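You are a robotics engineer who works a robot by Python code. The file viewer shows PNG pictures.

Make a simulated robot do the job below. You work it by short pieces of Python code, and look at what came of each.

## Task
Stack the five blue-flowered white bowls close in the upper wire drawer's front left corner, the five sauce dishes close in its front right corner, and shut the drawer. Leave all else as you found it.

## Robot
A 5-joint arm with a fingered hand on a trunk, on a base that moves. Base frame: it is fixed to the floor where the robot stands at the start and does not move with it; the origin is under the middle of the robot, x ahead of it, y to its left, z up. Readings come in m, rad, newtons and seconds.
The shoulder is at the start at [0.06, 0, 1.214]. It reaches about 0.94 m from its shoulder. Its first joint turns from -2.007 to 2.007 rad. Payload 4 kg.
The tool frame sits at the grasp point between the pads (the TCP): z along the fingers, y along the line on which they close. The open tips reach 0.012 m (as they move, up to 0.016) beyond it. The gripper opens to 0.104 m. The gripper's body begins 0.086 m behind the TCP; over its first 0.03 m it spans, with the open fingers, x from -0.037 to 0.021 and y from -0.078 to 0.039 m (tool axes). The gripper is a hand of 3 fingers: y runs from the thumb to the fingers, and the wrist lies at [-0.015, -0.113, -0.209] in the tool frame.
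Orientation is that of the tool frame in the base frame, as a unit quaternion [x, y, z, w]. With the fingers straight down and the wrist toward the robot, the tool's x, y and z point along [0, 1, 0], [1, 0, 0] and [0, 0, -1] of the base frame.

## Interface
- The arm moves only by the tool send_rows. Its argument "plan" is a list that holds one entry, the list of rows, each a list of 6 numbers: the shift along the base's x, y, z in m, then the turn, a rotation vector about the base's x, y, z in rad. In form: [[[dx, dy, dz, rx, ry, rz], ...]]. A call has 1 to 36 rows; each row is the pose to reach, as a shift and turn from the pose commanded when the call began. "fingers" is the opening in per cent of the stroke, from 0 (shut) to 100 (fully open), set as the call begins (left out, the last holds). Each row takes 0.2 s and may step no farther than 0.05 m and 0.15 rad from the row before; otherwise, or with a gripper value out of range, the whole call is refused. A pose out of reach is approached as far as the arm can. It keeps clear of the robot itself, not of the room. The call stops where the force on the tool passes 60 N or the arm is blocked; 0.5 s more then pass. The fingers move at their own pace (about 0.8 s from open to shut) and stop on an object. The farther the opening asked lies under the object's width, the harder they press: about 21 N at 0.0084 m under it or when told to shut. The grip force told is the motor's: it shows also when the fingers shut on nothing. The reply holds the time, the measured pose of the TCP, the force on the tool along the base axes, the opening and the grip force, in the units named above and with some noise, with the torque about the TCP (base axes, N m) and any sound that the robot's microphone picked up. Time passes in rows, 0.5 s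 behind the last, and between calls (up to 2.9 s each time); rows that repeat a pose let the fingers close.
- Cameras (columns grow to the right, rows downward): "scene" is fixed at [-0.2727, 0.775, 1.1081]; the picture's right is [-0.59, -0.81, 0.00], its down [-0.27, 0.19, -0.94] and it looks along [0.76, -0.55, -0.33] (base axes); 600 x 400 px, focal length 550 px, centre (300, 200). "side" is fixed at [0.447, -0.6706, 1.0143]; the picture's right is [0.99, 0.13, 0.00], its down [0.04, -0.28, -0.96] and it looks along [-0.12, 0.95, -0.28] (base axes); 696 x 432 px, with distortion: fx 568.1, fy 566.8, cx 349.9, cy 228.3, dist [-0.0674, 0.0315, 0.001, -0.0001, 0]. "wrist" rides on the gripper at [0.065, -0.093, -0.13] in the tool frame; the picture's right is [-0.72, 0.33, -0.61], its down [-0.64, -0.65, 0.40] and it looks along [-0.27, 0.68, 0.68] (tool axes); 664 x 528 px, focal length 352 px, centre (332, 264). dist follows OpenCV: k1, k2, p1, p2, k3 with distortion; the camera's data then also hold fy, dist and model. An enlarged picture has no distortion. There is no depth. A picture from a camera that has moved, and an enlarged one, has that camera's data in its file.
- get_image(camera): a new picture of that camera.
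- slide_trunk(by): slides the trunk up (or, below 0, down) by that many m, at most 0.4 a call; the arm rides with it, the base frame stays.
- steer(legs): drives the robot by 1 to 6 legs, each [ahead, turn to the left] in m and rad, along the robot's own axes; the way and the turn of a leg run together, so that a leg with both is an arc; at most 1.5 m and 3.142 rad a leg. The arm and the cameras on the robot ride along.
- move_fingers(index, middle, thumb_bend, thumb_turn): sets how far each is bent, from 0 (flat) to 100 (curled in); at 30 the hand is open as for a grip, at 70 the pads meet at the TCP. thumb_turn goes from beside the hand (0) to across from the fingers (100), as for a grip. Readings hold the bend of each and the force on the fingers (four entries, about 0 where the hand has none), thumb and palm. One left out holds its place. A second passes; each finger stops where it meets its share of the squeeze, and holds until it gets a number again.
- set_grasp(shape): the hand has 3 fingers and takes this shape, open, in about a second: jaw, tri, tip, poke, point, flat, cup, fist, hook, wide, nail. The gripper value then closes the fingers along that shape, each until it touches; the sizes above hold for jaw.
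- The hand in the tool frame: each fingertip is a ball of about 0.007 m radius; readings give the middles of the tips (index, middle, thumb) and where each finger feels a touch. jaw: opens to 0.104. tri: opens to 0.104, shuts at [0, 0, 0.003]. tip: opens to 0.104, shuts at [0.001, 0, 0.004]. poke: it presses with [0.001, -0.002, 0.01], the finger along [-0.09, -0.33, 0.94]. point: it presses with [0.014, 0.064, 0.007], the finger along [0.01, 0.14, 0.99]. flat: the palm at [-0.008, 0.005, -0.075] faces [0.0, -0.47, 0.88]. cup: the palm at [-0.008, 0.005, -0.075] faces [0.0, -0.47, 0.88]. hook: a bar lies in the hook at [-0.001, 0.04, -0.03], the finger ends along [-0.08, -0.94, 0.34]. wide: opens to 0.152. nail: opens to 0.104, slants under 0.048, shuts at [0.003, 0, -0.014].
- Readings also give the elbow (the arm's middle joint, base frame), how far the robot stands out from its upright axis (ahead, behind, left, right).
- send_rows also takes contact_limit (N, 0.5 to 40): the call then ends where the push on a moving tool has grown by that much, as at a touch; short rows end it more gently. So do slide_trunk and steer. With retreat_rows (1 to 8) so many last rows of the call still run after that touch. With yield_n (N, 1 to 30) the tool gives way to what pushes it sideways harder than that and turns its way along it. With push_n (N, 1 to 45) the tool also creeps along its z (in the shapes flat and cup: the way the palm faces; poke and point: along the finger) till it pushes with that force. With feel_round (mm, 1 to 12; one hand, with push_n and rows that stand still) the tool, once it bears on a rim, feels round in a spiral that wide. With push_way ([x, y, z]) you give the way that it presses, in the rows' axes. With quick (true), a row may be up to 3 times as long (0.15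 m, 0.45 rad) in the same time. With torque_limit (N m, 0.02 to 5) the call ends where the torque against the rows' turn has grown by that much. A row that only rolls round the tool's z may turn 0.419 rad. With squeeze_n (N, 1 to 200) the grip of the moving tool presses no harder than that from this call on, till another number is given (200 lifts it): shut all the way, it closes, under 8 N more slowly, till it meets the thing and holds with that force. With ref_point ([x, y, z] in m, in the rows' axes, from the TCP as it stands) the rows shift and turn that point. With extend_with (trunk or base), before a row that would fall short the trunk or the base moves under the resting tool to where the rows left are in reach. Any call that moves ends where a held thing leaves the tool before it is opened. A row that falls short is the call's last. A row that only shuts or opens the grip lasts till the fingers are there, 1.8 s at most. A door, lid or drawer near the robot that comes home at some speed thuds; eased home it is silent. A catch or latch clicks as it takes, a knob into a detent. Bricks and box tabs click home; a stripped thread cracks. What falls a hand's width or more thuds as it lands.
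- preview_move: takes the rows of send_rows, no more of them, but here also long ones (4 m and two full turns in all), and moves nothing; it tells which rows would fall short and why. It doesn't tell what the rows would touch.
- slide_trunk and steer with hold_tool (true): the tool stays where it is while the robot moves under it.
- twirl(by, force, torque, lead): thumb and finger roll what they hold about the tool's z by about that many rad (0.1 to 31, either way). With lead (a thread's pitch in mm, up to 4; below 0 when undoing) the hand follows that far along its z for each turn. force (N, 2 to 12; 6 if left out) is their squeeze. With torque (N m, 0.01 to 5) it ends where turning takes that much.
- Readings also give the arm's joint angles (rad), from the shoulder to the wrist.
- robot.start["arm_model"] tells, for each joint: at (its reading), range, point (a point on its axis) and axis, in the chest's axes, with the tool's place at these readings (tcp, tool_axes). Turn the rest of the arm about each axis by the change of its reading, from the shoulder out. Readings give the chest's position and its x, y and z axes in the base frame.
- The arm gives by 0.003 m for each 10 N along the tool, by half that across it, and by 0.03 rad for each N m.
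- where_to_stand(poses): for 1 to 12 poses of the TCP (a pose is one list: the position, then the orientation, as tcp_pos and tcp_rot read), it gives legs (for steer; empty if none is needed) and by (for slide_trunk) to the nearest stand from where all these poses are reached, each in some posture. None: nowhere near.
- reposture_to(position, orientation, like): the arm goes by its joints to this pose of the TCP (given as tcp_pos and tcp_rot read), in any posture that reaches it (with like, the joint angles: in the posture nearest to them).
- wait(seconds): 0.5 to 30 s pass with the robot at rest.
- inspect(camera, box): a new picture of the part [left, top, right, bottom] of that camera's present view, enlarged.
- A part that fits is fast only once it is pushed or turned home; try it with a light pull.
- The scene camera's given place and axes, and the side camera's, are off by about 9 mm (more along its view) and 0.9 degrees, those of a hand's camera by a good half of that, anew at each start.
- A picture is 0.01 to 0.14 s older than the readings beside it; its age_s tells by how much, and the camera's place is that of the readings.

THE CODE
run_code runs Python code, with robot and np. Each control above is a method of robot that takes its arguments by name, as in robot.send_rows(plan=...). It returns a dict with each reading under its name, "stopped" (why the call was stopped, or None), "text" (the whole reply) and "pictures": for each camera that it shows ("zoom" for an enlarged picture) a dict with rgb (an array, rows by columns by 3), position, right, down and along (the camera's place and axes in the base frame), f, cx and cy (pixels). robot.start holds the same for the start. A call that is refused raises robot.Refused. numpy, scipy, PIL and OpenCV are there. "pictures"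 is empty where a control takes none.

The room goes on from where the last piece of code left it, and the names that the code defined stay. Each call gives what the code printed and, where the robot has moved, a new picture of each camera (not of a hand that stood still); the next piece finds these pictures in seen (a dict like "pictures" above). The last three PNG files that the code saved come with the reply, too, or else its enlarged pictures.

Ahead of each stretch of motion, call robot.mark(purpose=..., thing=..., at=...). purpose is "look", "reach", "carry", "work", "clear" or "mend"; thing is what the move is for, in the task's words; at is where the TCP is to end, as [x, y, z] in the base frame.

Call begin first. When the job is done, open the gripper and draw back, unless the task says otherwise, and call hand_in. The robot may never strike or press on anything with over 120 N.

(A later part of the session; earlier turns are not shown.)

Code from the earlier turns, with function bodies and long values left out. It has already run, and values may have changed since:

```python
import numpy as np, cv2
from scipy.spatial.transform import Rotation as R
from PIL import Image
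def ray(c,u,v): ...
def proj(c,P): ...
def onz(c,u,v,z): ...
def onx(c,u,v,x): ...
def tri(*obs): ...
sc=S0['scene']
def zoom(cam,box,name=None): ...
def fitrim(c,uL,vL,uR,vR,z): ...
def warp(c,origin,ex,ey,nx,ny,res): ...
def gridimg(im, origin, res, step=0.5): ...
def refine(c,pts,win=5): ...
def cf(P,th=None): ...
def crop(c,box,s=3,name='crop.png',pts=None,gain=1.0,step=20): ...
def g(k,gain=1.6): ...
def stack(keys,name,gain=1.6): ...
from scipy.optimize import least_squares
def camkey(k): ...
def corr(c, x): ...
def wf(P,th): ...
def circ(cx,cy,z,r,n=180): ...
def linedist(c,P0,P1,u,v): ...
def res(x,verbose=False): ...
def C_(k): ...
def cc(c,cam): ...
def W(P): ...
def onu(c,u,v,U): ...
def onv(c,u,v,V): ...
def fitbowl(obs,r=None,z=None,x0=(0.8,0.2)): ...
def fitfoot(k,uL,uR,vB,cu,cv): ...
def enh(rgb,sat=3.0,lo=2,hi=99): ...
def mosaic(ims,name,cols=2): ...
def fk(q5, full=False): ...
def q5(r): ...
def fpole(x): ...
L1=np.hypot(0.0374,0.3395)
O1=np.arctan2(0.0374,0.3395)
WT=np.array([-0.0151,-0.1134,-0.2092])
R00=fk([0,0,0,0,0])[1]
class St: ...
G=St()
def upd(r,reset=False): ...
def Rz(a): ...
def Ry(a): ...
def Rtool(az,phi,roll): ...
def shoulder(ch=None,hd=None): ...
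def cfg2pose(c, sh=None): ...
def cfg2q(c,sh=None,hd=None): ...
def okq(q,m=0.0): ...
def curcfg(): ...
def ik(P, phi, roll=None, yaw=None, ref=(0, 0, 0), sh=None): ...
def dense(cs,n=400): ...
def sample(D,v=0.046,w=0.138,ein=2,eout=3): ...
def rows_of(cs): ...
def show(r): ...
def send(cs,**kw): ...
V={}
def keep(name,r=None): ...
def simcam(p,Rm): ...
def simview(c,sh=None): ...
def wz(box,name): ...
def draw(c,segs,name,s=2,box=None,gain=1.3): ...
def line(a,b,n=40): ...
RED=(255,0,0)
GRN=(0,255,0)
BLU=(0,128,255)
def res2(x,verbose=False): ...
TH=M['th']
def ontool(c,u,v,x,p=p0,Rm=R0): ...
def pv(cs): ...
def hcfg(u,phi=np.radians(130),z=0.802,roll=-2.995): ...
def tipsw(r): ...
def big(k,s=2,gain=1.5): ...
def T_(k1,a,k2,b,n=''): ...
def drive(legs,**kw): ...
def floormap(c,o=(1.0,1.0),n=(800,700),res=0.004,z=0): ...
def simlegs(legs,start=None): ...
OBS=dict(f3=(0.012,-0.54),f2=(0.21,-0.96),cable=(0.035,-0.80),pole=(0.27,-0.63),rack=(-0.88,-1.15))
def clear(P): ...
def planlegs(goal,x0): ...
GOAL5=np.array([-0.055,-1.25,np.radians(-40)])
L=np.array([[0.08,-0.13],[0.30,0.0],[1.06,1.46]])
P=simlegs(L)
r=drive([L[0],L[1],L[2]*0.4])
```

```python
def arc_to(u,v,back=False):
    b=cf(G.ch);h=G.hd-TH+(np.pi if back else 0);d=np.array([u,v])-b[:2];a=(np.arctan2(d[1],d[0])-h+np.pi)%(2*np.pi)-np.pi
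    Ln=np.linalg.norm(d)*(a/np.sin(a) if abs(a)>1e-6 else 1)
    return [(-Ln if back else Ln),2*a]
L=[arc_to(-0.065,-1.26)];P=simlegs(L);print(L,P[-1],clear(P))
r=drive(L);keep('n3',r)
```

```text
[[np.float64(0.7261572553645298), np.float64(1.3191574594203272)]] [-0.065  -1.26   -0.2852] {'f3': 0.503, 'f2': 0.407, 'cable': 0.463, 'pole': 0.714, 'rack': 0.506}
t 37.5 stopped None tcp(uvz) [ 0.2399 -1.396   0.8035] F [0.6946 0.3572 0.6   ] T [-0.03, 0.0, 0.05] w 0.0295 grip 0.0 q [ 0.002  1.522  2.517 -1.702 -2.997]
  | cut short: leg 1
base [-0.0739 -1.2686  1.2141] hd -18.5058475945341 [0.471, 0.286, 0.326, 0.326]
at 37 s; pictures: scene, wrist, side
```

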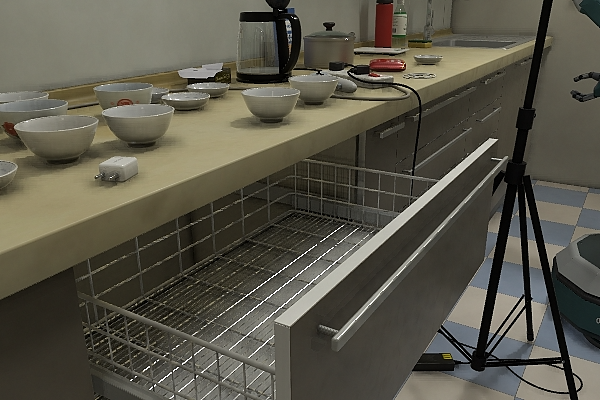

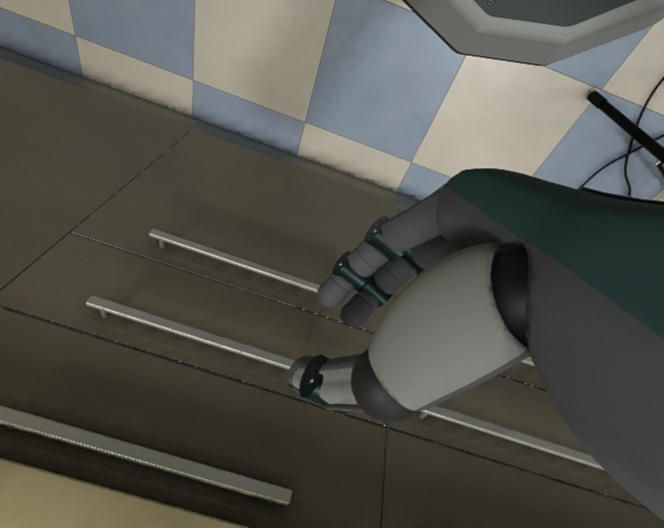

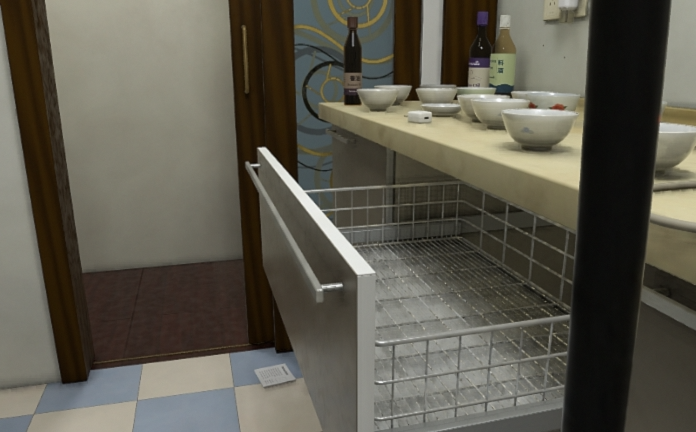

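```python
print(r['text'])
sc_now=robot.get_image(camera='scene')['pictures']['scene']
d=np.abs(sc_now['rgb'].astype(int)-sc['rgb'].astype(int)).max(2);Image.fromarray(np.clip(d*4,0,255).astype(np.uint8)).save('a.png')
ZC=0.8875
def handsph(w):
    S=[(0,-0.008-w/2,0.003,.007),(0,-0.019-w*0.40,-0.015,.009),(0,-0.036-w*0.05,-0.05,.011),(0,-0.033,-0.068,.015),(0,-0.03,-0.088,.02),(0,-0.028-w*.22,-0.032,.008)]
    for x in (0.006,-0.012):
        S+=[(x,0.007+w/2,0.004,.007),(x,0.019+w*0.47,-0.008,.009),(x,0.028+w*.4,-0.018,.008),(x,0.037+w*.32,-0.029,.0095),(x,0.034+w*.16,-0.052,.009),(x,0.03,-0.075,.013)]
    S+=[(-0.008,0.01,-0.088,.022),(-0.008,-0.02,-0.108,.028),(-0.015,-0.055,-0.132,.038),(-0.015,-0.08,-0.165,.04),(-0.015,-0.113,-0.209,.052),(0.065,-0.099,-0.138,.02),(0.04,-0.098,-0.16,.012)]
    return np.array(S)
DR=dict(panel=(0.276,0.2935,-0.336,0.465,0.555,0.8325),front=(0.311,0.319,-0.29,0.42,0.59,0.74),left=(0.315,0.755,0.416,0.424,0.59,0.74),right=(0.315,0.755,-0.294,-0.286,0.59,0.74),floor=(0.315,0.755,-0.29,0.42,0.57,0.600),
  counter=(0.529,1.17,-2.8,1.04,0.84,ZC),handle=(0.244,0.251,-0.30,0.43,0.795,0.811),cabR=(0.573,1.17,-2.8,-0.336,0,0.84),cabL=(0.573,1.17,0.465,1.04,0,0.84))
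ITEMS={}   # name: (u,v,r,ztop)
def boxd(P,b):
    lo=np.array(b[0::2]);hi=np.array(b[1::2]);q=np.maximum(lo-P,P-hi)
    return np.linalg.norm(np.maximum(q,0),axis=1)+np.minimum(q.max(1),0)
def cyld(P,u,v,r_,z1,z0=0.88):
    q=np.stack([np.hypot(P[:,0]-u,P[:,1]-v)-r_,np.maximum(P[:,2]-z1,z0-P[:,2])],1)
    return np.linalg.norm(np.maximum(q,0),axis=1)+np.minimum(q.max(1),0)
def check(cs,w=0.02,held=None,skip=(),thr=0.03,sh=None):
    out={};S=handsph(w)
    if held is not None: S=np.vstack([S,held])
    sh=shoulder() if sh is None else sh
    for i,c in enumerate(cs):
        p,Rm=cfg2pose(c,sh);P=p+S[:,:3]@Rm.T;rr=S[:,3]
        q=cfg2q(c,sh)
        if q is not None:
            e=np.array([np.cos(c[0]),np.sin(c[0]),0]);el=sh+L1*(np.sin(q[1]+O1)*e+np.cos(q[1]+O1)*np.array([0,0,1]));wr_=p+Rm@WT
            P=np.vstack([P,np.linspace(wr_,el,6)[1:]]);rr=np.concatenate([rr,np.linspace(.05,.075,5)])
        P=cf(P)
        for k,b in list(DR.items())+list(ITEMS.items()):
            if k in skip: continue
            d=(boxd(P,b) if len(b)==6 else cyld(P,*b))-rr;j=d.argmin()
            if d[j]<thr and (k not in out or d[j]<out[k][0]): out[k]=(round(float(d[j]),4),i,int(j))
    return out
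K=np.array([-0.001,0,0.0037])
def dirv(a): return np.array([np.cos(a),np.sin(a),0])
def gcfg(center,rho,zk,yaw,phi=np.pi,sh=None):
    # pinch point K at rho from the centre toward yaw (counter frame)
    return ik(W(np.array([center[0],center[1],zk])+rho*dirv(yaw)),phi,yaw=yaw+TH,ref=K,sh=sh)
d5=(0.695,-1.0985)
cg=gcfg(d5,0.046,0.906,np.radians(178));print(cg,cfg2q(cg))
cpre=gcfg(d5,0.046+0.035,0.906+0.07,np.radians(178));print(cpre,cfg2q(cpre))
c0=curcfg();m1=np.array([c0[0]*0.65+cpre[0]*0.35,0.27,1.09,np.radians(150),-2.97]);m2=np.array([c0[0]*0.25+cpre[0]*0.75,0.45,1.21,np.radians(170),-2.92])
cs=sample(dense([c0,m1,m2,cpre]));print(len(cs),check(cs,0.014,thr=0.06),[okq(cfg2q(c)) for c in cs])
print(np.array([cf(cfg2pose(c)[0]) for c in cs]))
OBJ={'d5':d5};Image.fromarray(simview(cpre)).save('b.png')
```

```text
clock: 37.5
tcp_pos: [0.7659, -1.1916, 0.8035]
tcp_rot: [-0.498, 0.56, -0.446, 0.489]
force: [0.5, 0.6, 0.6]
torque: [-0.03, 0.0, 0.05]
width: 0.0295
grip_force: 0.0
shape: jaw
bend: [59.0, 59.0, 59.0, 100.0]
finger forces: [0.1, 0.0, 0.0, 0.1, 0.1, 0.0]
fingertips: [[0.0059, 0.0209, 0.0038], [-0.0111, 0.0217, 0.0043], [0.0002, -0.023, 0.0035]]
joint angles: [0.002, 1.522, 0.0, 2.517, 0.0, -1.702, -2.997]
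elbow: [0.8266, -1.1688, 1.1933]
trunk travel left (down, up): [-0.727, 0.263]
robot x, y, heading: [0.4272, -1.1955, 0.082]
stands out: [0.471, 0.286, 0.326, 0.326]
chest position: [0.4272, -1.1968, 1.2141]
chest axes: [[0.997, 0.078, 0.0002], [-0.078, 0.997, 0.0], [-0.0002, 0.0, 1.0]]
cut short: leg 1
[ 0.7178  0.6619  1.1443  3.1416 -2.79  ] [-0.6397  1.2528  0.828   1.0608 -2.79  ]
[ 0.737   0.6292  1.2143  3.1416 -2.7708] [-0.6589  1.0021  1.1114  1.028  -2.7708]
14 {} [np.True_, np.False_, np.False_, np.True_, np.True_, np.True_, np.True_, np.True_, np.True_, np.True_, np.True_, np.True_, np.True_, np.True_]
[[ 0.2552 -1.3945  0.8136]
 [ 0.2856 -1.3905  0.8336]
 [ 0.3234 -1.3811  0.8577]
 [ 0.3603 -1.3666  0.8807]
 [ 0.3953 -1.347   0.9027]
 [ 0.4251 -1.3218  0.9267]
 [ 0.4492 -1.2923  0.952 ]
 [ 0.4721 -1.2592  0.9739]
 [ 0.4987 -1.2237  0.9838]
 [ 0.5287 -1.1891  0.9818]
 [ 0.5587 -1.1545  0.9804]
 [ 0.5849 -1.1252  0.9796]
 [ 0.6027 -1.106   0.9792]
 [ 0.6118 -1.0966  0.979 ]]
cam [ 0.6045 -1.1612  1.1375] tcp [ 0.6118 -1.0966  0.979 ]
at 37 s; pictures: a.png, b.png
```

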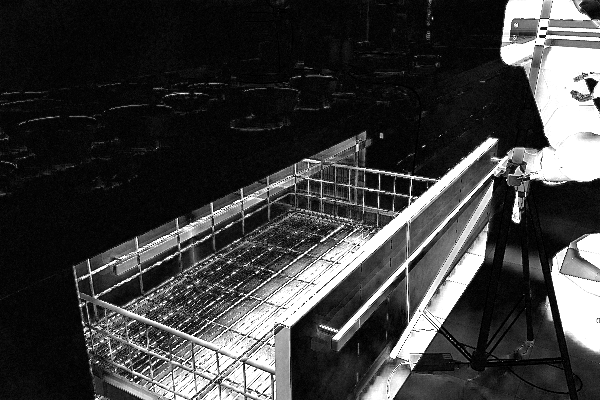

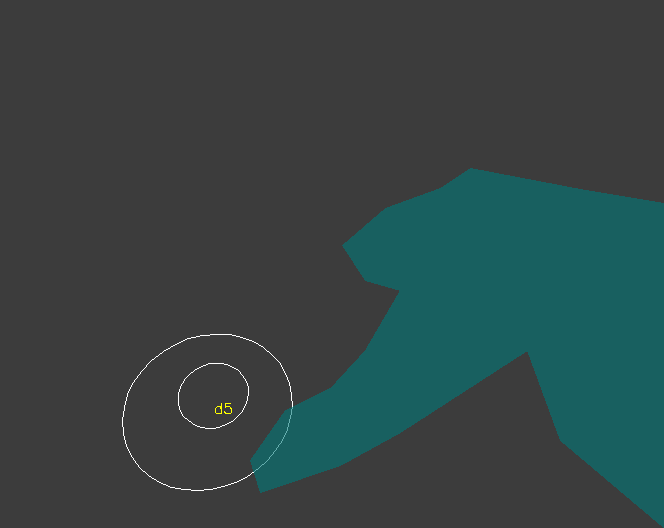

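```python
m1=np.array([c0[0]*0.65+cpre[0]*0.35,0.30,1.08,np.radians(155),-2.97]);m2=np.array([c0[0]*0.25+cpre[0]*0.75,0.47,1.21,np.radians(173),-2.9])
cs=sample(dense([c0,m1,m2,cpre]));print(len(cs),check(cs,0.014,thr=0.06),all(okq(cfg2q(c)) for c in cs))
assert all(okq(cfg2q(c)) for c in cs)
r=send(cs,fingers=13);keep('p5',r);print(r['fingertips'])
p=wz([90,300,350,528],'p5z');p=zoom('scene',[390,0,500,80],'scd5b')
```

```text
15 {} True
t 40.9 stopped None tcp(uvz) [ 0.6112 -1.0955  0.9795] F [-0.4184 -0.4743  0.1   ] T [0.0, 0.03, 0.01] w 0.013 grip 0.1 q [-0.661  1.007  1.101  1.035 -2.77 ]
  | joints allow a turn about the tool's z of: [0.0, 0.0]
  err [-0.0009  0.0008  0.0005] [-0.0004  0.0019  0.0013]
[[0.0059, 0.0133, 0.004], [-0.0107, 0.0142, 0.0034], [-0.0022, -0.0149, 0.0027]]
at 41 s; pictures: scene, wrist, side, 093_zoom.png, 094_zoom.png
```

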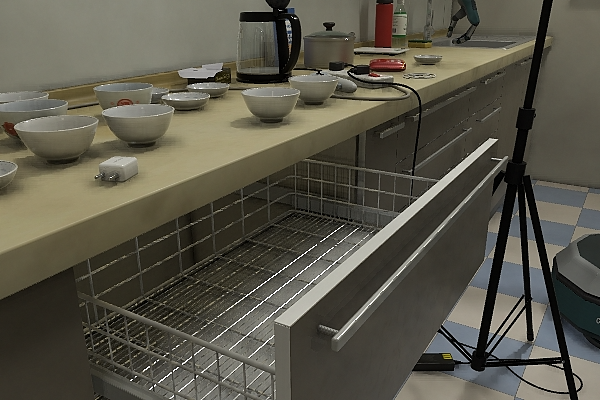

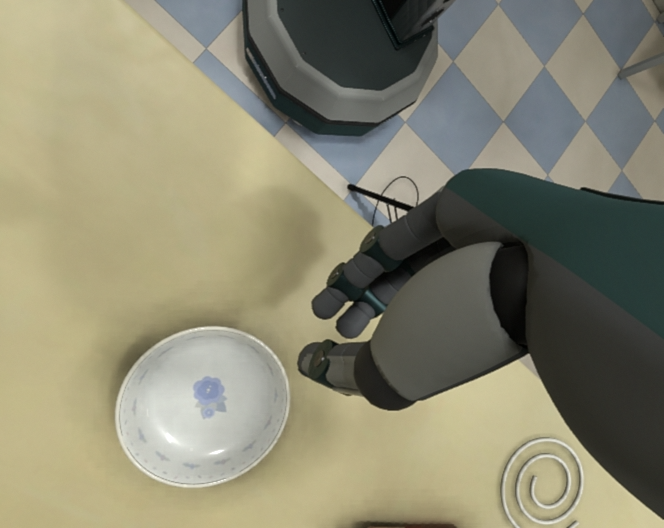

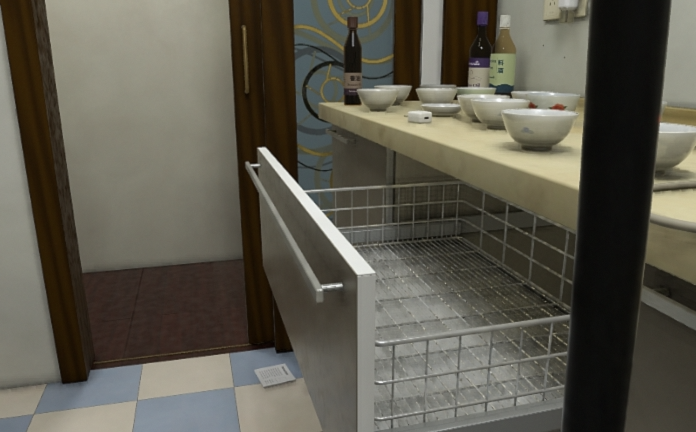

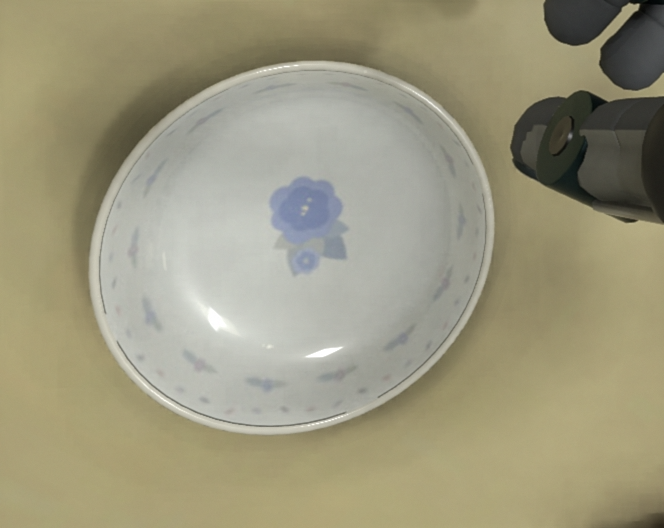

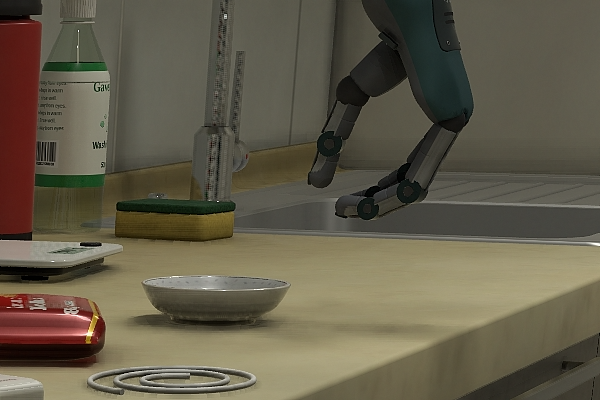

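```python
from scipy.ndimage import map_coordinates, gaussian_filter
def yel(rgb):
    a=gaussian_filter(rgb.astype(float),(0.8,0.8,0));return (0.5*(a[...,0]+a[...,1])-a[...,2])/(a.mean(2)+10)
def rimpts(c,P,span=25,mode='yel'):
    q=proj(c,P);t=np.roll(q,-1,0)-np.roll(q,1,0);n=np.stack([t[:,1],-t[:,0]],1);n/=np.linalg.norm(n,axis=1)[:,None]
    n*=np.sign(((q-q.mean(0))*n).sum(1))[:,None]
    s=np.arange(-span,span+.01,0.25);pts=[];idx=[]
    Y=yel(c['rgb']) if mode=='yel' else -gaussian_filter(c['rgb'].astype(float).mean(2),0.8)/255
    H,Wd=Y.shape
    for i,(a,b) in enumerate(zip(q,n)):
        xy=a+s[:,None]*b
        if xy.min()<1 or xy[:,0].max()>Wd-1 or xy[:,1].max()>H-1: continue
        y=map_coordinates(Y,[xy[:,1]-.5,xy[:,0]-.5],order=1);d=np.zeros_like(y);d[6:-6]=y[12:]-y[:-12];j=d.argmax()
        if d[j]>0.06: pts.append(xy[j]);idx.append(i)
    return np.array(pts)
def curvedist(q,pts):
    t=np.roll(q,-1,0)-np.roll(q,1,0);n=np.stack([t[:,1],-t[:,0]],1);n/=np.linalg.norm(n,axis=1)[:,None]
    j=((pts[:,None]-q[None])**2).sum(2).argmin(1);return ((pts-q[j])*n[j]).sum(1)
def fitrimw(c,guess,r=None,z=None,span=25,name='a.png',mode='yel',extra=None,its=3):
    x=np.array(guess,float)
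    for it in range(its):
        pts=rimpts(c,W(circ(x[0],x[1],x[3],x[2],120)),span if it==0 else max(5,span/3),mode)
        def f(y):
            out=curvedist(proj(c,W(circ(y[0],y[1],y[3],y[2],720))),pts)
            pr=[(y[2]-r)*1e5 if r else 0,(y[3]-z)*1e5 if z else 0]
            return np.concatenate([out,pr,extra(y) if extra else []])
        s=least_squares(f,x,loss='cauchy',f_scale=1.5 if it else 4,x_scale=0.001);x=s.x
    e=np.abs(s.fun[:len(pts)])
    if name:
        im=draw(c,[(W(circ(x[0],x[1],x[3],x[2],60)),RED)],None,1,gain=1.1)
        for a in pts: cv2.circle(im,(int(a[0]),int(a[1])),1,(0,255,0),-1)
        Image.fromarray(im).save(name)
    print('rim',x,'n',len(pts),'inl',(e<1.5).sum(),'med',np.median(e).round(2));return x
cw=cc(V['p5z'],'wrist')
def ex(y):
    q=proj(C_('scd5'),W(circ(y[0],y[1],y[3],y[2])));return [0.0*(q[:,0].min()-125),0*(q[:,0].max()-456)]
for z in (0.909,0.912,0.915):
    x=fitrimw(cw,[0.695,-1.10,0.05,z],z=z)
    print(fitbowl([('scd5',125,456,145)],r=x[2],x0=(0.7,-1.1)), proj(C_('scd5'),W(circ(x[0],x[1],x[3],x[2])))[:,0].min(),proj(C_('scd5'),W(circ(x[0],x[1],x[3],x[2])))[:,0].max(),proj(C_('scd5'),W(circ(x[0],x[1],x[3],x[2])))[:,1].min())
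print(proj(C_('scd5b'),tipsw(r)))
# other dishes from the earlier wrist view
cw2=cc(V['v2b'],'wrist')
```

```text
rim [ 0.6936 -1.1005  0.0518  0.909 ] n 120 inl 120 med 0.14
(array([ 0.7093, -1.1409,  0.0518,  0.9087]), array([-0.,  0., -0.])) 127.04005319249313 465.029990324198 157.104211993146
rim [ 0.6924 -1.1012  0.0512  0.912 ] n 120 inl 120 med 0.16
(array([ 0.7006, -1.115 ,  0.0512,  0.9113]), array([-0.,  0., -0.])) 134.29657073831595 468.05211597985203 147.68058025784717
rim [ 0.6912 -1.102   0.0505  0.915 ] n 120 inl 120 med 0.16
(array([ 0.6918, -1.0892,  0.0505,  0.9139]), array([-0.,  0., -0.])) 141.55726424531554 471.0741982757295 138.24081948389562
[[354.6947 203.7812]
 [348.1686 205.5159]
 [321.4718 175.8161]]
at 41 s; pictures: a.png
```

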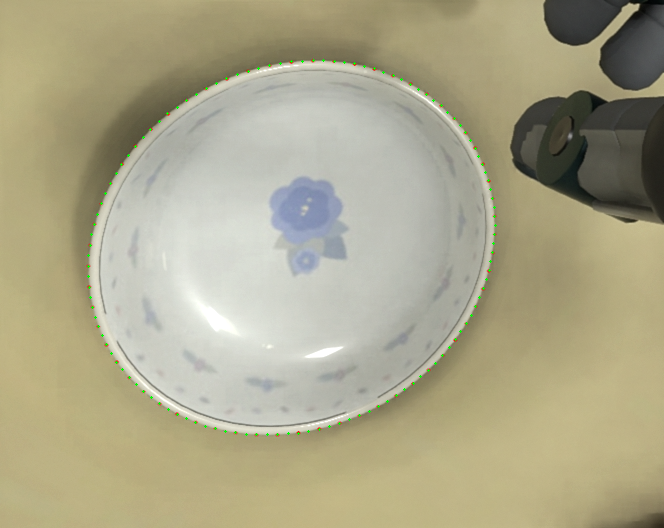

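```python
d5=(0.6925,-1.1015);yaw=np.radians(178);RHO_D=0.0457;ZK_D=0.9062;TILT_D=np.radians(27)
def along(center,yaw,s,rho=RHO_D,zk=ZK_D,tilt=TILT_D): return gcfg(center,rho+s*np.sin(tilt),zk+s*np.cos(tilt),yaw)
cs=sample(dense([curcfg(),along(d5,yaw,0.04),along(d5,yaw,0.018)]),v=0.025,ein=1,eout=1);print(len(cs),check(cs,0.013))
r=send(cs)
r=send([along(d5,yaw,s) for s in (0.012,0.006,0.0)],contact_limit=2.5);print(cf(tipsw(r)),r['finger forces'])
keep('g5',r)
p=wz([150,240,420,454],'g5z');p=zoom('scene',[402,30,480,82],'scd5c')
```

```text
4 {'counter': (0.0194, 3, 6)}
t 42.2 stopped None tcp(uvz) [ 0.6381 -1.1017  0.9243] F [-0.2232 -0.014  -0.4   ] T [0.02, 0.01, 0.04] w 0.013 grip 0.1 q [-0.639  1.183  0.92   1.038 -2.791]
  | joints allow a turn about the tool's z of: [0.0, 0.0]
  err [ 0.0021 -0.0004 -0.0009] [-0.0005  0.0005 -0.0019]
t 43.2 stopped None tcp(uvz) [ 0.6442 -1.1007  0.9081] F [ 0.0921 -0.039  -0.9   ] T [0.01, 0.01, -0.02] w 0.013 grip 0.2 q [-0.637  1.244  0.846  1.051 -2.794]
  | joints allow a turn about the tool's z of: [0.0, 0.0]
  err [-0.0004 -0.0001 -0.0011] [-0.0005  0.0005 -0.0019]
[[ 0.6358 -1.1063  0.8969]
 [ 0.6353 -1.0897  0.8968]
 [ 0.6578 -1.099   0.9149]] [0.1, 0.0, 0.1, 0.0, 0.1, 0.1]
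at 43 s; pictures: scene, wrist, side, 099_zoom.png, 100_zoom.png
```

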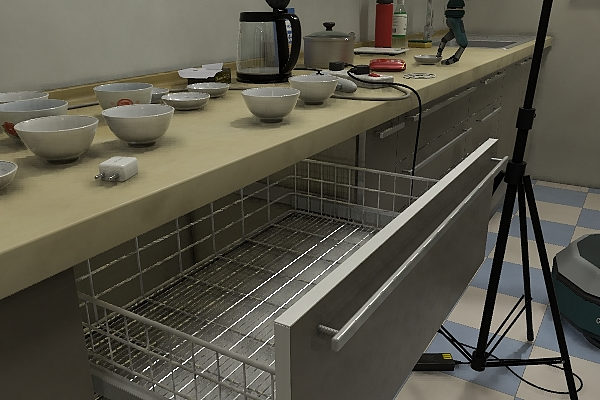

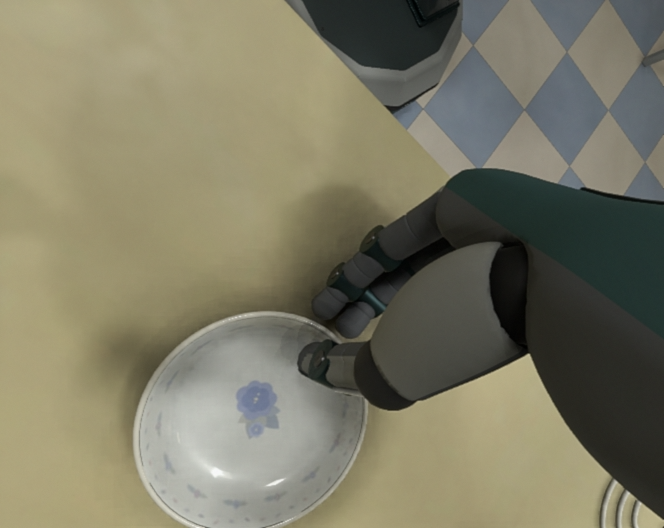

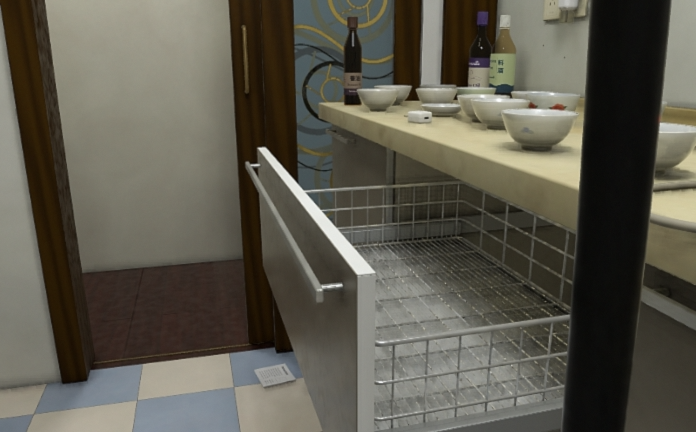

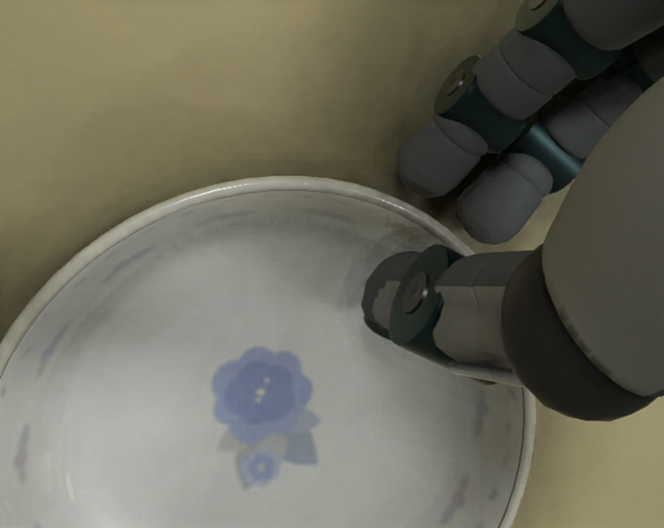

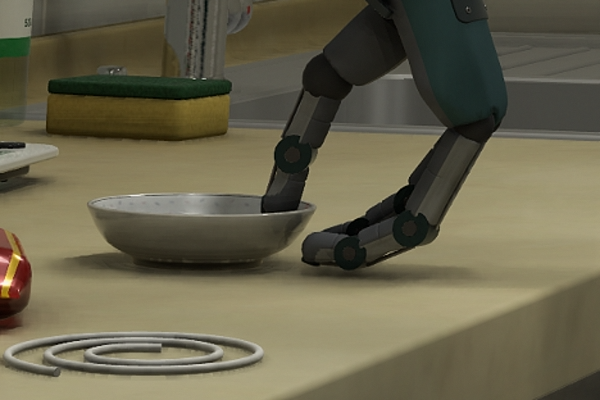

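```python
cg=along(d5,yaw,0)
r=send([cg]*3,fingers=0);print(cf(tipsw(r)),r['finger forces'],r['fingertips'])
keep('h5a',r);p=zoom('scene',[402,30,480,82],'scd5d')
```

```text
t 44.6 stopped None tcp(uvz) [ 0.6441 -1.1008  0.908 ] F [-0.1562 -0.3683  0.    ] T [-0.03, 0.05, 0.0] w 0.0002 grip 20.9 q [-0.637  1.244  0.846  1.051 -2.794]
  | mean force: [-0.07, 0.13, 0.22]
  | touch: [[0.0048, 0.0005, 0.0041], [-0.0093, -0.0004, 0.0025], [-0.0007, -0.0021, 0.0021]]
  | joints allow a turn about the tool's z of: [0.0, 0.0]
  err [-0.0005 -0.0002 -0.0012] [-0.0014  0.0003  0.0008]
[[ 0.6424 -1.1059  0.903 ]
 [ 0.6428 -1.09    0.9024]
 [ 0.651  -1.1     0.9106]] [12.7, 5.8, 0.0, 0.0, 17.5, 0.1] [[0.0052, 0.0042, 0.0031], [-0.0107, 0.0047, 0.0035], [-0.001, -0.0071, 0.0021]]
at 45 s; pictures: scene, wrist, side, 104_zoom.png
```

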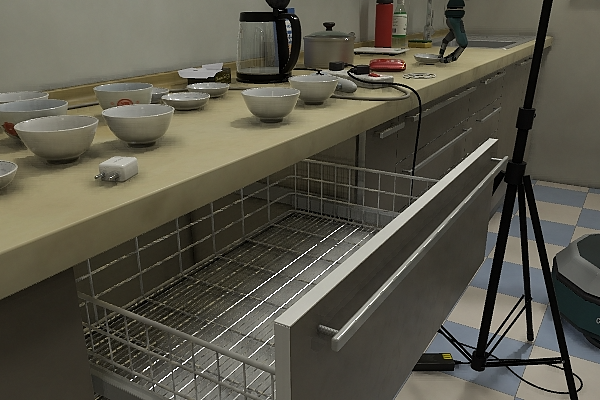

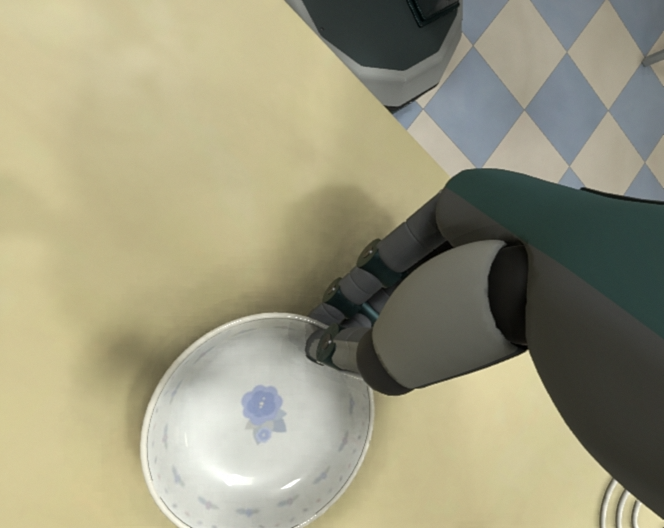

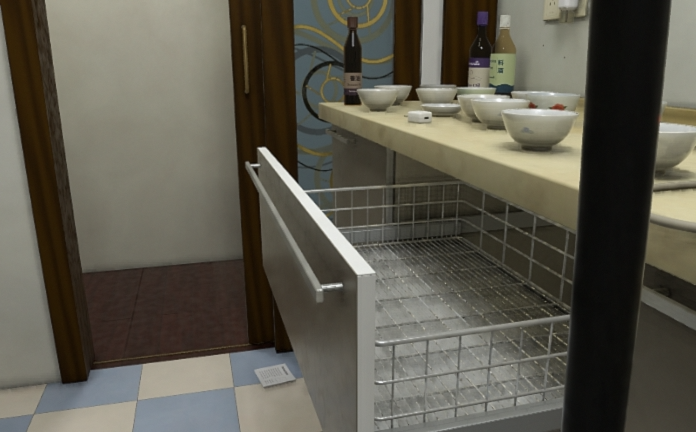

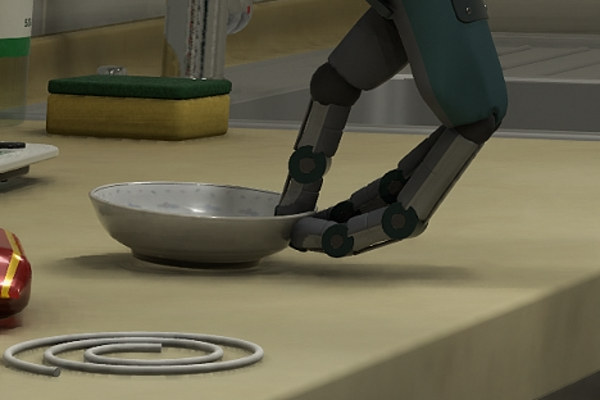

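```python
robot.mark(purpose='carry',thing='far sauce dish',at=[float(x) for x in W([0.40,-0.19,0.625])])
up=lambda c,dz,dr=0: c+np.array([0,dr,dz,0,0])
r=send([up(cg,0.004),up(cg,0.014,-0.001),up(cg,0.028,-0.004),up(cg,0.04,-0.008)]);print(r['finger forces'],r['fingertips'])
keep('h5b',r);p=zoom('scene',[402,18,480,70],'scd5e');p=wz([120,280,420,528],'h5z')
def inhand(c,rad,guess,span=25,name='b.png',mode='yel'):
    # rim circle in the hand frame H (z up, x toward the finger side for an upright hand), origin at K
    x=np.array(guess,float);Hm=G.R@(Ry(np.pi)@R00).T;o=G.p+G.R@K
    def P(y,n):
        Q=circ(0,0,0,rad,n)@R.from_rotvec([y[3],y[4],0]).as_matrix().T+y[:3];return o+Q@(Hm@HF).T
    for it in range(3):
        pts=rimpts(c,P(x,120),span if it==0 else max(5,span/3),mode)
        s=least_squares(lambda y:curvedist(proj(c,P(y,720)),pts),x,loss='cauchy',f_scale=1.0 if it else 4,x_scale=[.001,.001,.001,.02,.02]);x=s.x
    e=np.abs(s.fun);im=draw(c,[(P(x,60),RED)],None,1,gain=1.1)
    for a in pts: cv2.circle(im,(int(a[0]),int(a[1])),1,(0,255,0),-1)
    if name: Image.fromarray(im).save(name)
    print('in hand: centre',x[:3],'tilt x,y deg',np.degrees(x[3:]),'n',len(pts),'inl',(e<1.5).sum(),'med',np.median(e).round(2));return x
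A_=Ry(np.pi)@R00;print(A_)
HF=np.eye(3)
```

```text
t 45.8 stopped None tcp(uvz) [ 0.6366 -1.1037  0.9467] F [ 0.5524 -0.2342 -0.4   ] T [-0.07, 0.09, -0.01] w 0.0002 grip 20.7 q [-0.635  1.136  0.942  1.061 -2.794]
  | touch: [[0.004, 0.0005, 0.005], [-0.0107, 0.0004, 0.0029], [0.0001, -0.0021, 0.0023]]
  | joints allow a turn about the tool's z of: [0.0, 0.0]
  err [-0.0001 -0.0005 -0.0025] [-0.0005  0.0005 -0.0019]
[12.8, 5.8, 0.0, 0.0, 17.7, 0.1] [[0.0045, 0.0058, 0.0039], [-0.0107, 0.0047, 0.0035], [-0.001, -0.0071, 0.0021]]
[[ 0.      0.7986 -0.6019]
 [ 1.     -0.     -0.    ]
 [-0.     -0.6019 -0.7986]]
at 46 s; pictures: scene, wrist, side, 108_zoom.png, 109_zoom.png
```

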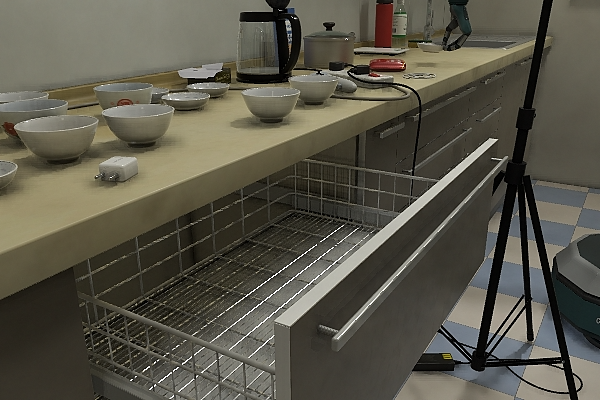

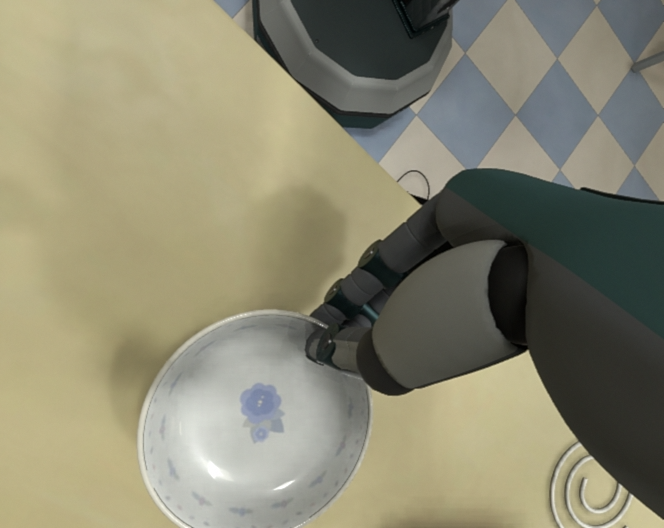

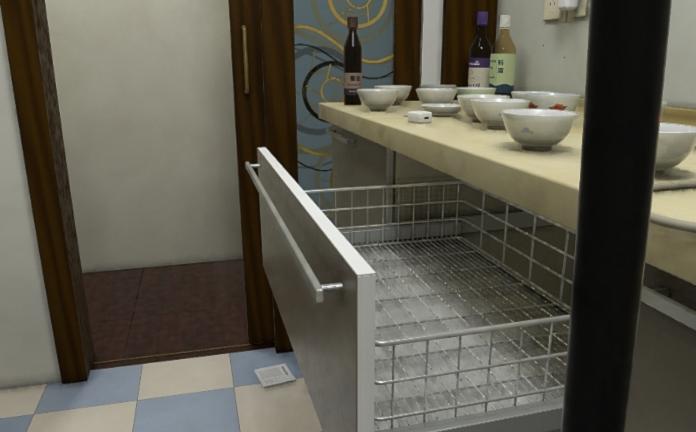

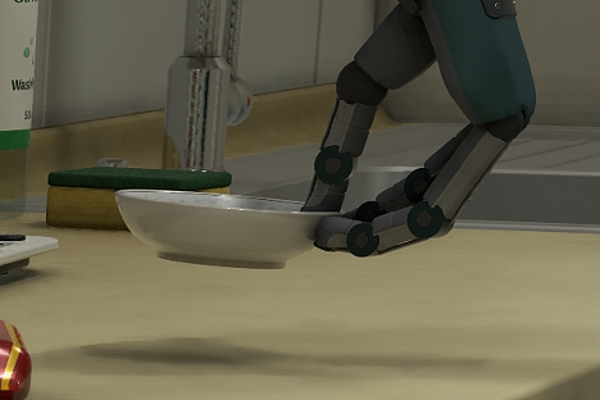

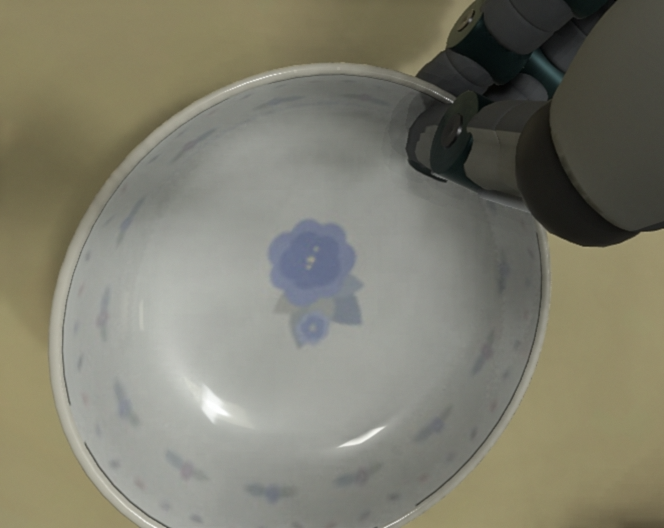

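```python
A_=Ry(np.pi)@R00     # tool axes in the upright-hand frame (x to the finger side, z up)
def inhand(c,rad,guess,span=25,name='b.png',mode='yel'):
    x=np.array(guess,float);Hm=G.R@A_.T;o=G.p+G.R@K
    def P(y,n):
        Q=circ(0,0,0,rad,n)@R.from_rotvec([y[3],y[4],0]).as_matrix().T+y[:3];return o+Q@Hm.T
    for it in range(3):
        pts=rimpts(c,P(x,120),span if it==0 else max(5,span/3),mode)
        s=least_squares(lambda y:curvedist(proj(c,P(y,720)),pts),x,loss='cauchy',f_scale=1.0 if it else 4,x_scale=[.001,.001,.001,.02,.02]);x=s.x
    e=np.abs(s.fun);im=draw(c,[(P(x,60),RED)],None,1,gain=1.1)
    for a in pts: cv2.circle(im,(int(a[0]),int(a[1])),1,(0,255,0),-1)
    if name: Image.fromarray(im).save(name)
    print('in hand: centre',x[:3],'tilt x,y deg',np.degrees(x[3:]),'n',len(pts),'inl',(e<1.5).sum(),'med',np.median(e).round(2));return x
ih=inhand(cc(V['h5z'],'wrist'),0.0508,[-0.045,0,0.010,0,0.1])
for cam,q,ch,hd in [('sd',(221,25),(0,0),0),('sc',(503,30),(0,0),0),('sd',(194,25),(0,0),0.408),('sc',(545,30),(0,0),0.408),('sd',(104,25),W([-0.121,0,0])[:2],0.408),('sd',(151,25),W([-0.121,0,0])[:2],TH+np.radians(-116.1))]:
    o,d=ray(C_(cam),*q);o=Rz(-hd)@(o-[ch[0],ch[1],0]);d=Rz(-hd)@d;n=np.array([d[1],-d[0]]);n/=np.linalg.norm(n);k=n@o[:2]
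    if k<0:n,k=-n,-k
    print(cam,'normal deg',np.degrees(np.arctan2(n[1],n[0])).round(1),'support',k.round(3))
cw2=cc(V['v2b'],'wrist');DD={}
for n,gs in dict(d2=(0.875,-0.063),d3=(0.932,-0.203),d4=(0.99,-0.03)).items():
    q={'d2':(476,288),'d3':(151,193),'d4':(378,370)}[n];print(n,cf(onz(cw2,*q,0.9135)))
```

```text
in hand: centre [-0.044  -0.002   0.0098] tilt x,y deg [-2.7433  3.7322] n 80 inl 80 med 0.16
sd normal deg 20.1 support 0.189
sc normal deg 34.9 support 0.216
sd normal deg -0.8 support 0.156
sc normal deg 7.9 support 0.165
sd normal deg 7.0 support 0.167
sd normal deg 119.5 support 0.223
d2 [ 0.8452 -0.0624  0.9135]
d3 [ 0.9108 -0.1979  0.9135]
d4 [ 0.9805 -0.0718  0.9135]
at 46 s; pictures: b.png
```

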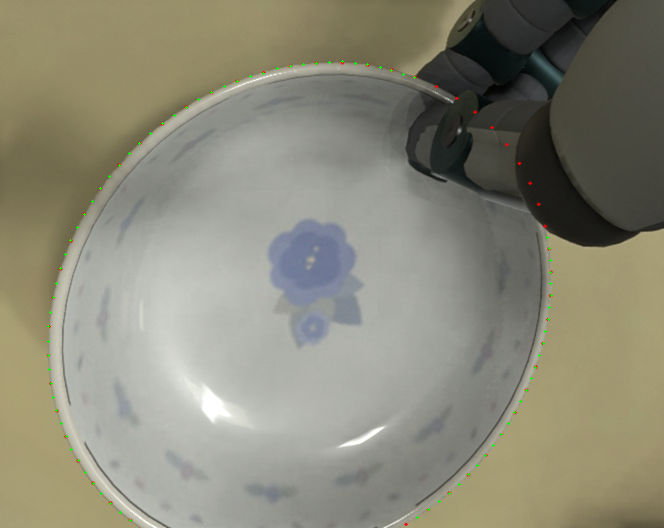

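```python
ccar=np.array([G.hd-0.40,0.31,1.25,np.pi,-1.95]);c0=curcfg()
cs=sample(dense([c0,np.array([c0[0]*0.8+ccar[0]*0.2,0.53,1.225,np.pi,-2.6]),ccar]),v=0.042,ein=3,eout=3);print(len(cs),check(cs,0.0),all(okq(cfg2q(c)) for c in cs))
r=send(cs);print(r['finger forces'],r['stands out'])
L1_=arc_to(-0.43,-0.62,True);P=simlegs([L1_]);print(L1_,P[-1],clear(P))
```

```text
19 {} True
t 50.1 stopped None tcp(uvz) [ 0.1894 -1.5208  1.0128] F [-0.0029  0.7616 -1.2   ] T [0.04, -0.06, 0.01] w 0.0002 grip 21.3 q [ 0.396  0.199  2.431  0.506 -1.951]
  | touch: [[0.0036, 0.0, 0.004], [-0.0098, 0.0003, 0.0034], [-0.0013, -0.0029, 0.0018]]
  | joints allow a turn about the tool's z of: [0.0, 0.0]
  err [-0.0003 -0.0001 -0.0019] [-0.0019 -0.0031  0.0027]
[12.6, 5.6, 0.1, 0.0, 17.6, 0.0] [0.403, 0.286, 0.326, 0.326]
[np.float64(-0.813546461773102), np.float64(-1.4912435905819121)] [-0.43  -0.62  -1.814] {'f3': 0.449, 'f2': 0.419, 'cable': 0.465, 'pole': 0.7, 'rack': 0.512}
at 50 s; pictures: scene, wrist, side
```

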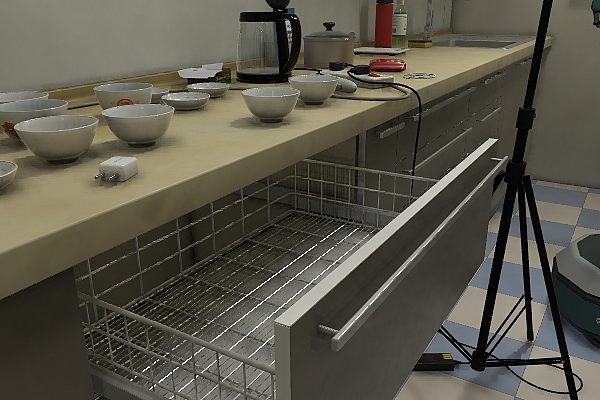

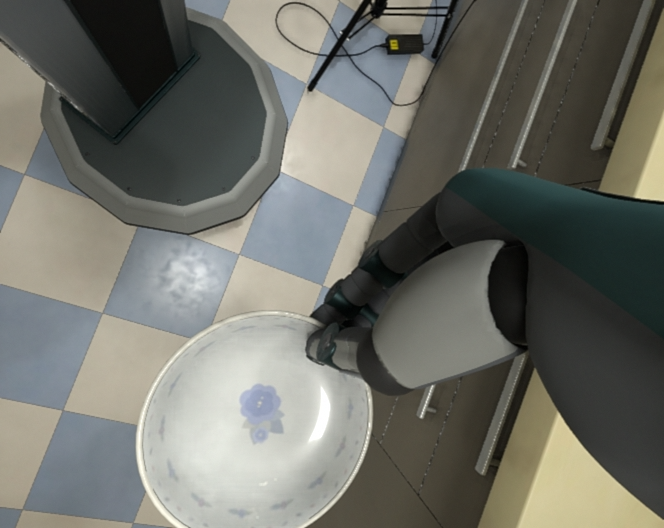

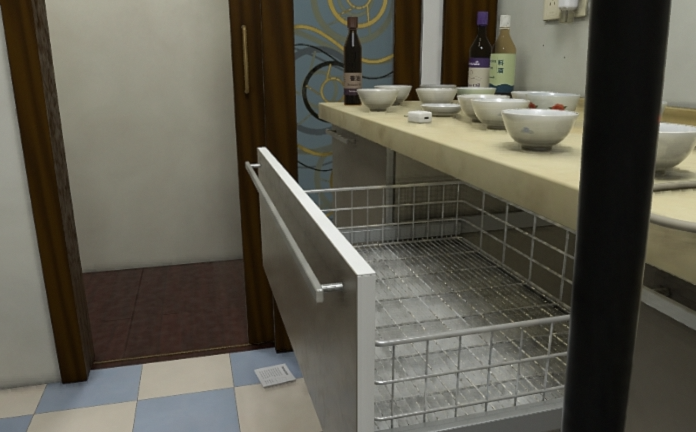

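```python
L=[L1_,[-0.73,-0.22]];P=simlegs(L);print(P[-1],clear(P))
r=drive(L);print(r['finger forces']);keep('n4',r)
```

```text
[-0.178   0.0636 -2.034 ] {'f3': 0.404, 'f2': 0.419, 'cable': 0.465, 'pole': 0.677, 'rack': 0.512}
t 58.0 stopped None tcp(uvz) [-0.4336 -0.167   1.0125] F [-0.12    0.4854 -0.2   ] T [-0.01, -0.04, 0.03] w 0.0002 grip 21.6 q [ 0.398  0.199  2.431  0.508 -1.944]
  | touch: [[0.0029, 0.0004, 0.0043], [-0.0098, -0.0002, 0.0026], [-0.0013, -0.0019, 0.0018]]
  | cut short: leg 1
base [-0.1324  0.0389  1.2146] hd -120.43758824061226 [0.403, 0.286, 0.326, 0.326]
[12.7, 6.1, 0.0, 0.1, 18.2, 0.1]
at 58 s; pictures: scene, wrist, side
```

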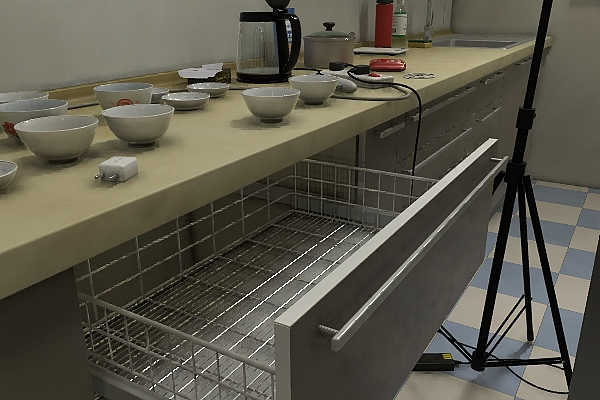

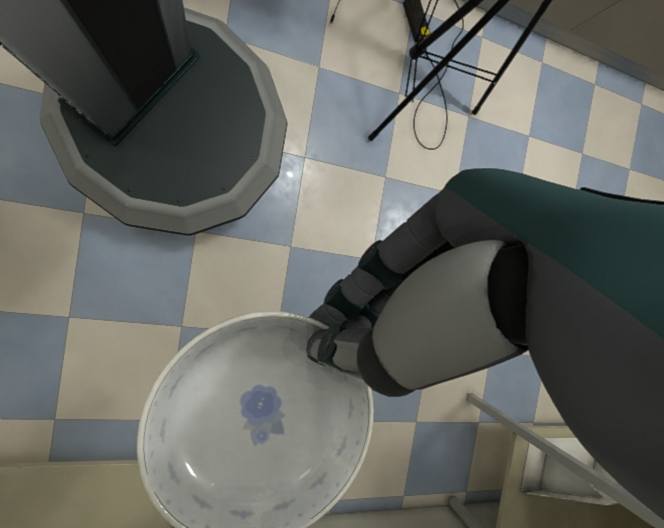

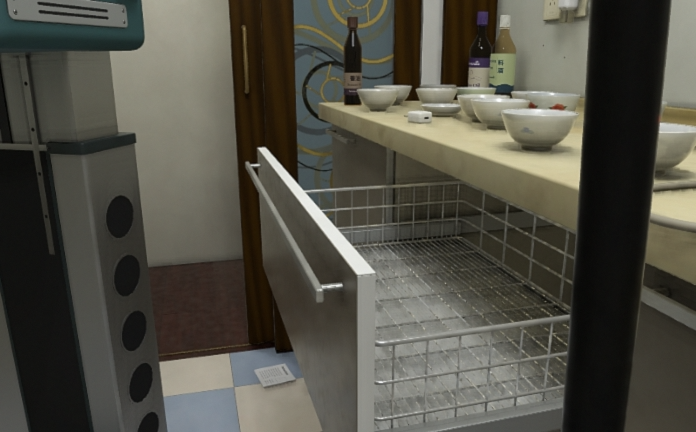

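```python
r=drive([[0,np.radians(16)-(G.hd-TH)]]);keep('n5',r)
L=[arc_to(0.215,0.095)];P=simlegs(L);print(L,P[-1],np.degrees(P[-1][2]))
if abs(P[-1][2])<np.radians(9):
    r=drive(L);keep('n6',r);print(r['finger forces'])
```

```text
t 63.9 stopped None tcp(uvz) [ 0.2281 -0.016   1.0128] F [-0.3933 -0.1591 -0.6   ] T [0.05, 0.0, 0.01] w 0.0002 grip 21.2 q [ 0.398  0.199  2.429  0.508 -1.944]
  | touch: [[0.0036, -0.0001, 0.0037], [-0.0104, -0.0008, 0.0039], [-0.0011, -0.0033, 0.0024]]
base [-0.1333  0.0417  1.2138] hd 16.156568964301712 [0.403, 0.286, 0.326, 0.326]
[[np.float64(0.35332556263705933), np.float64(-0.26050061515417955)]] [0.215  0.095  0.0215] 1.2309831554055215
t 66.2 stopped None tcp(uvz) [ 0.5458 -0.0499  1.0125] F [ 0.7925 -1.205  -0.2   ] T [0.05, -0.01, 0.03] w 0.0002 grip 21.0 q [ 0.398  0.199  2.429  0.51  -1.944]
  | touch: [[0.0032, -0.0007, 0.0038], [-0.0101, -0.0015, 0.0025], [-0.0012, -0.003, 0.002]]
base [0.2113 0.0949 1.214 ] hd 1.7354606150156686 [0.402, 0.286, 0.326, 0.326]
[12.3, 5.2, 0.1, 0.1, 17.1, 0.1]
at 66 s; pictures: scene, wrist, side
```

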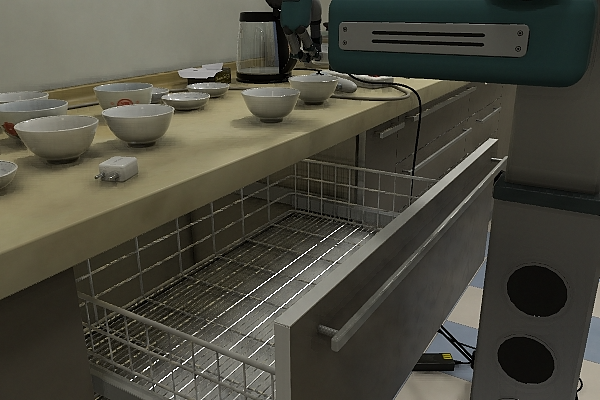

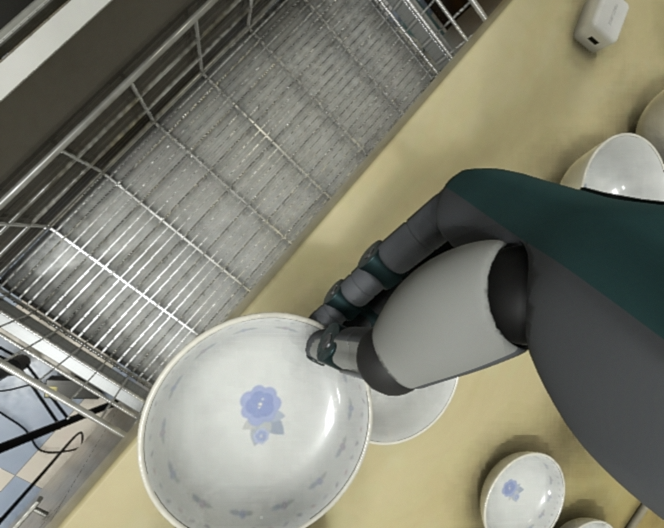

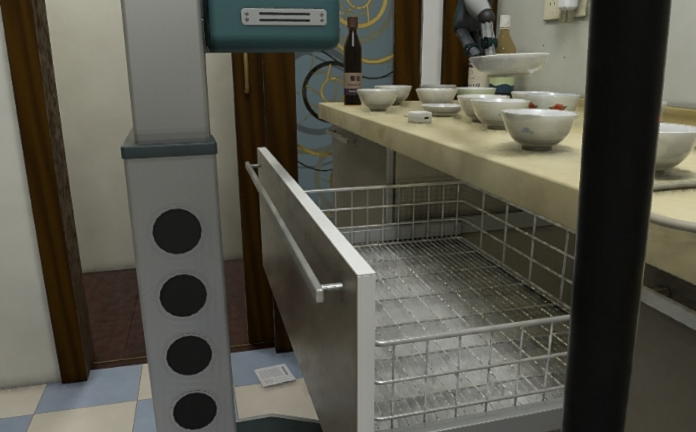

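```python
BK=dict(uF=0.315,uB=0.752,vR=-0.290,vL=0.420,zt=0.736,zf=0.597)
def basket():
    b=BK;s=[]
    for z,col in ((b['zt'],RED),(b['zf'],GRN)):
        s+=[(line((b['uF'],b['vR'],z),(b['uF'],b['vL'],z),72),col),(line((b['uF'],b['vR'],z),(b['uB'],b['vR'],z),44),col),(line((b['uF'],b['vL'],z),(b['uB'],b['vL'],z),44),col)]
    for k in range(1,7):
        v=b['vR']+k*(b['vL']-b['vR'])/7;s+=[(line((b['uF'],v,b['zf']),(0.6,v,b['zf']),20),BLU),(line((b['uF'],v,b['zf']),(b['uF'],v,b['zt']),8),BLU)]
    s+=[(line((0.2935,-0.336,0.832),(0.2935,0.465,0.832),80),(255,0,255))]
    return s
p=wz([0,120,330,470],'n6a');p=wz([100,0,520,250],'n6b')
draw(cc(V['n6a'],'wrist'),basket(),'a.png',2,gain=1.2);draw(cc(V['n6b'],'wrist'),basket(),'b.png',2,gain=1.2);draw(cc(V['n5'],'wrist'),basket(),'c.png',2,gain=1.2)
```

```text
at 66 s; pictures: a.png, b.png, c.png
```

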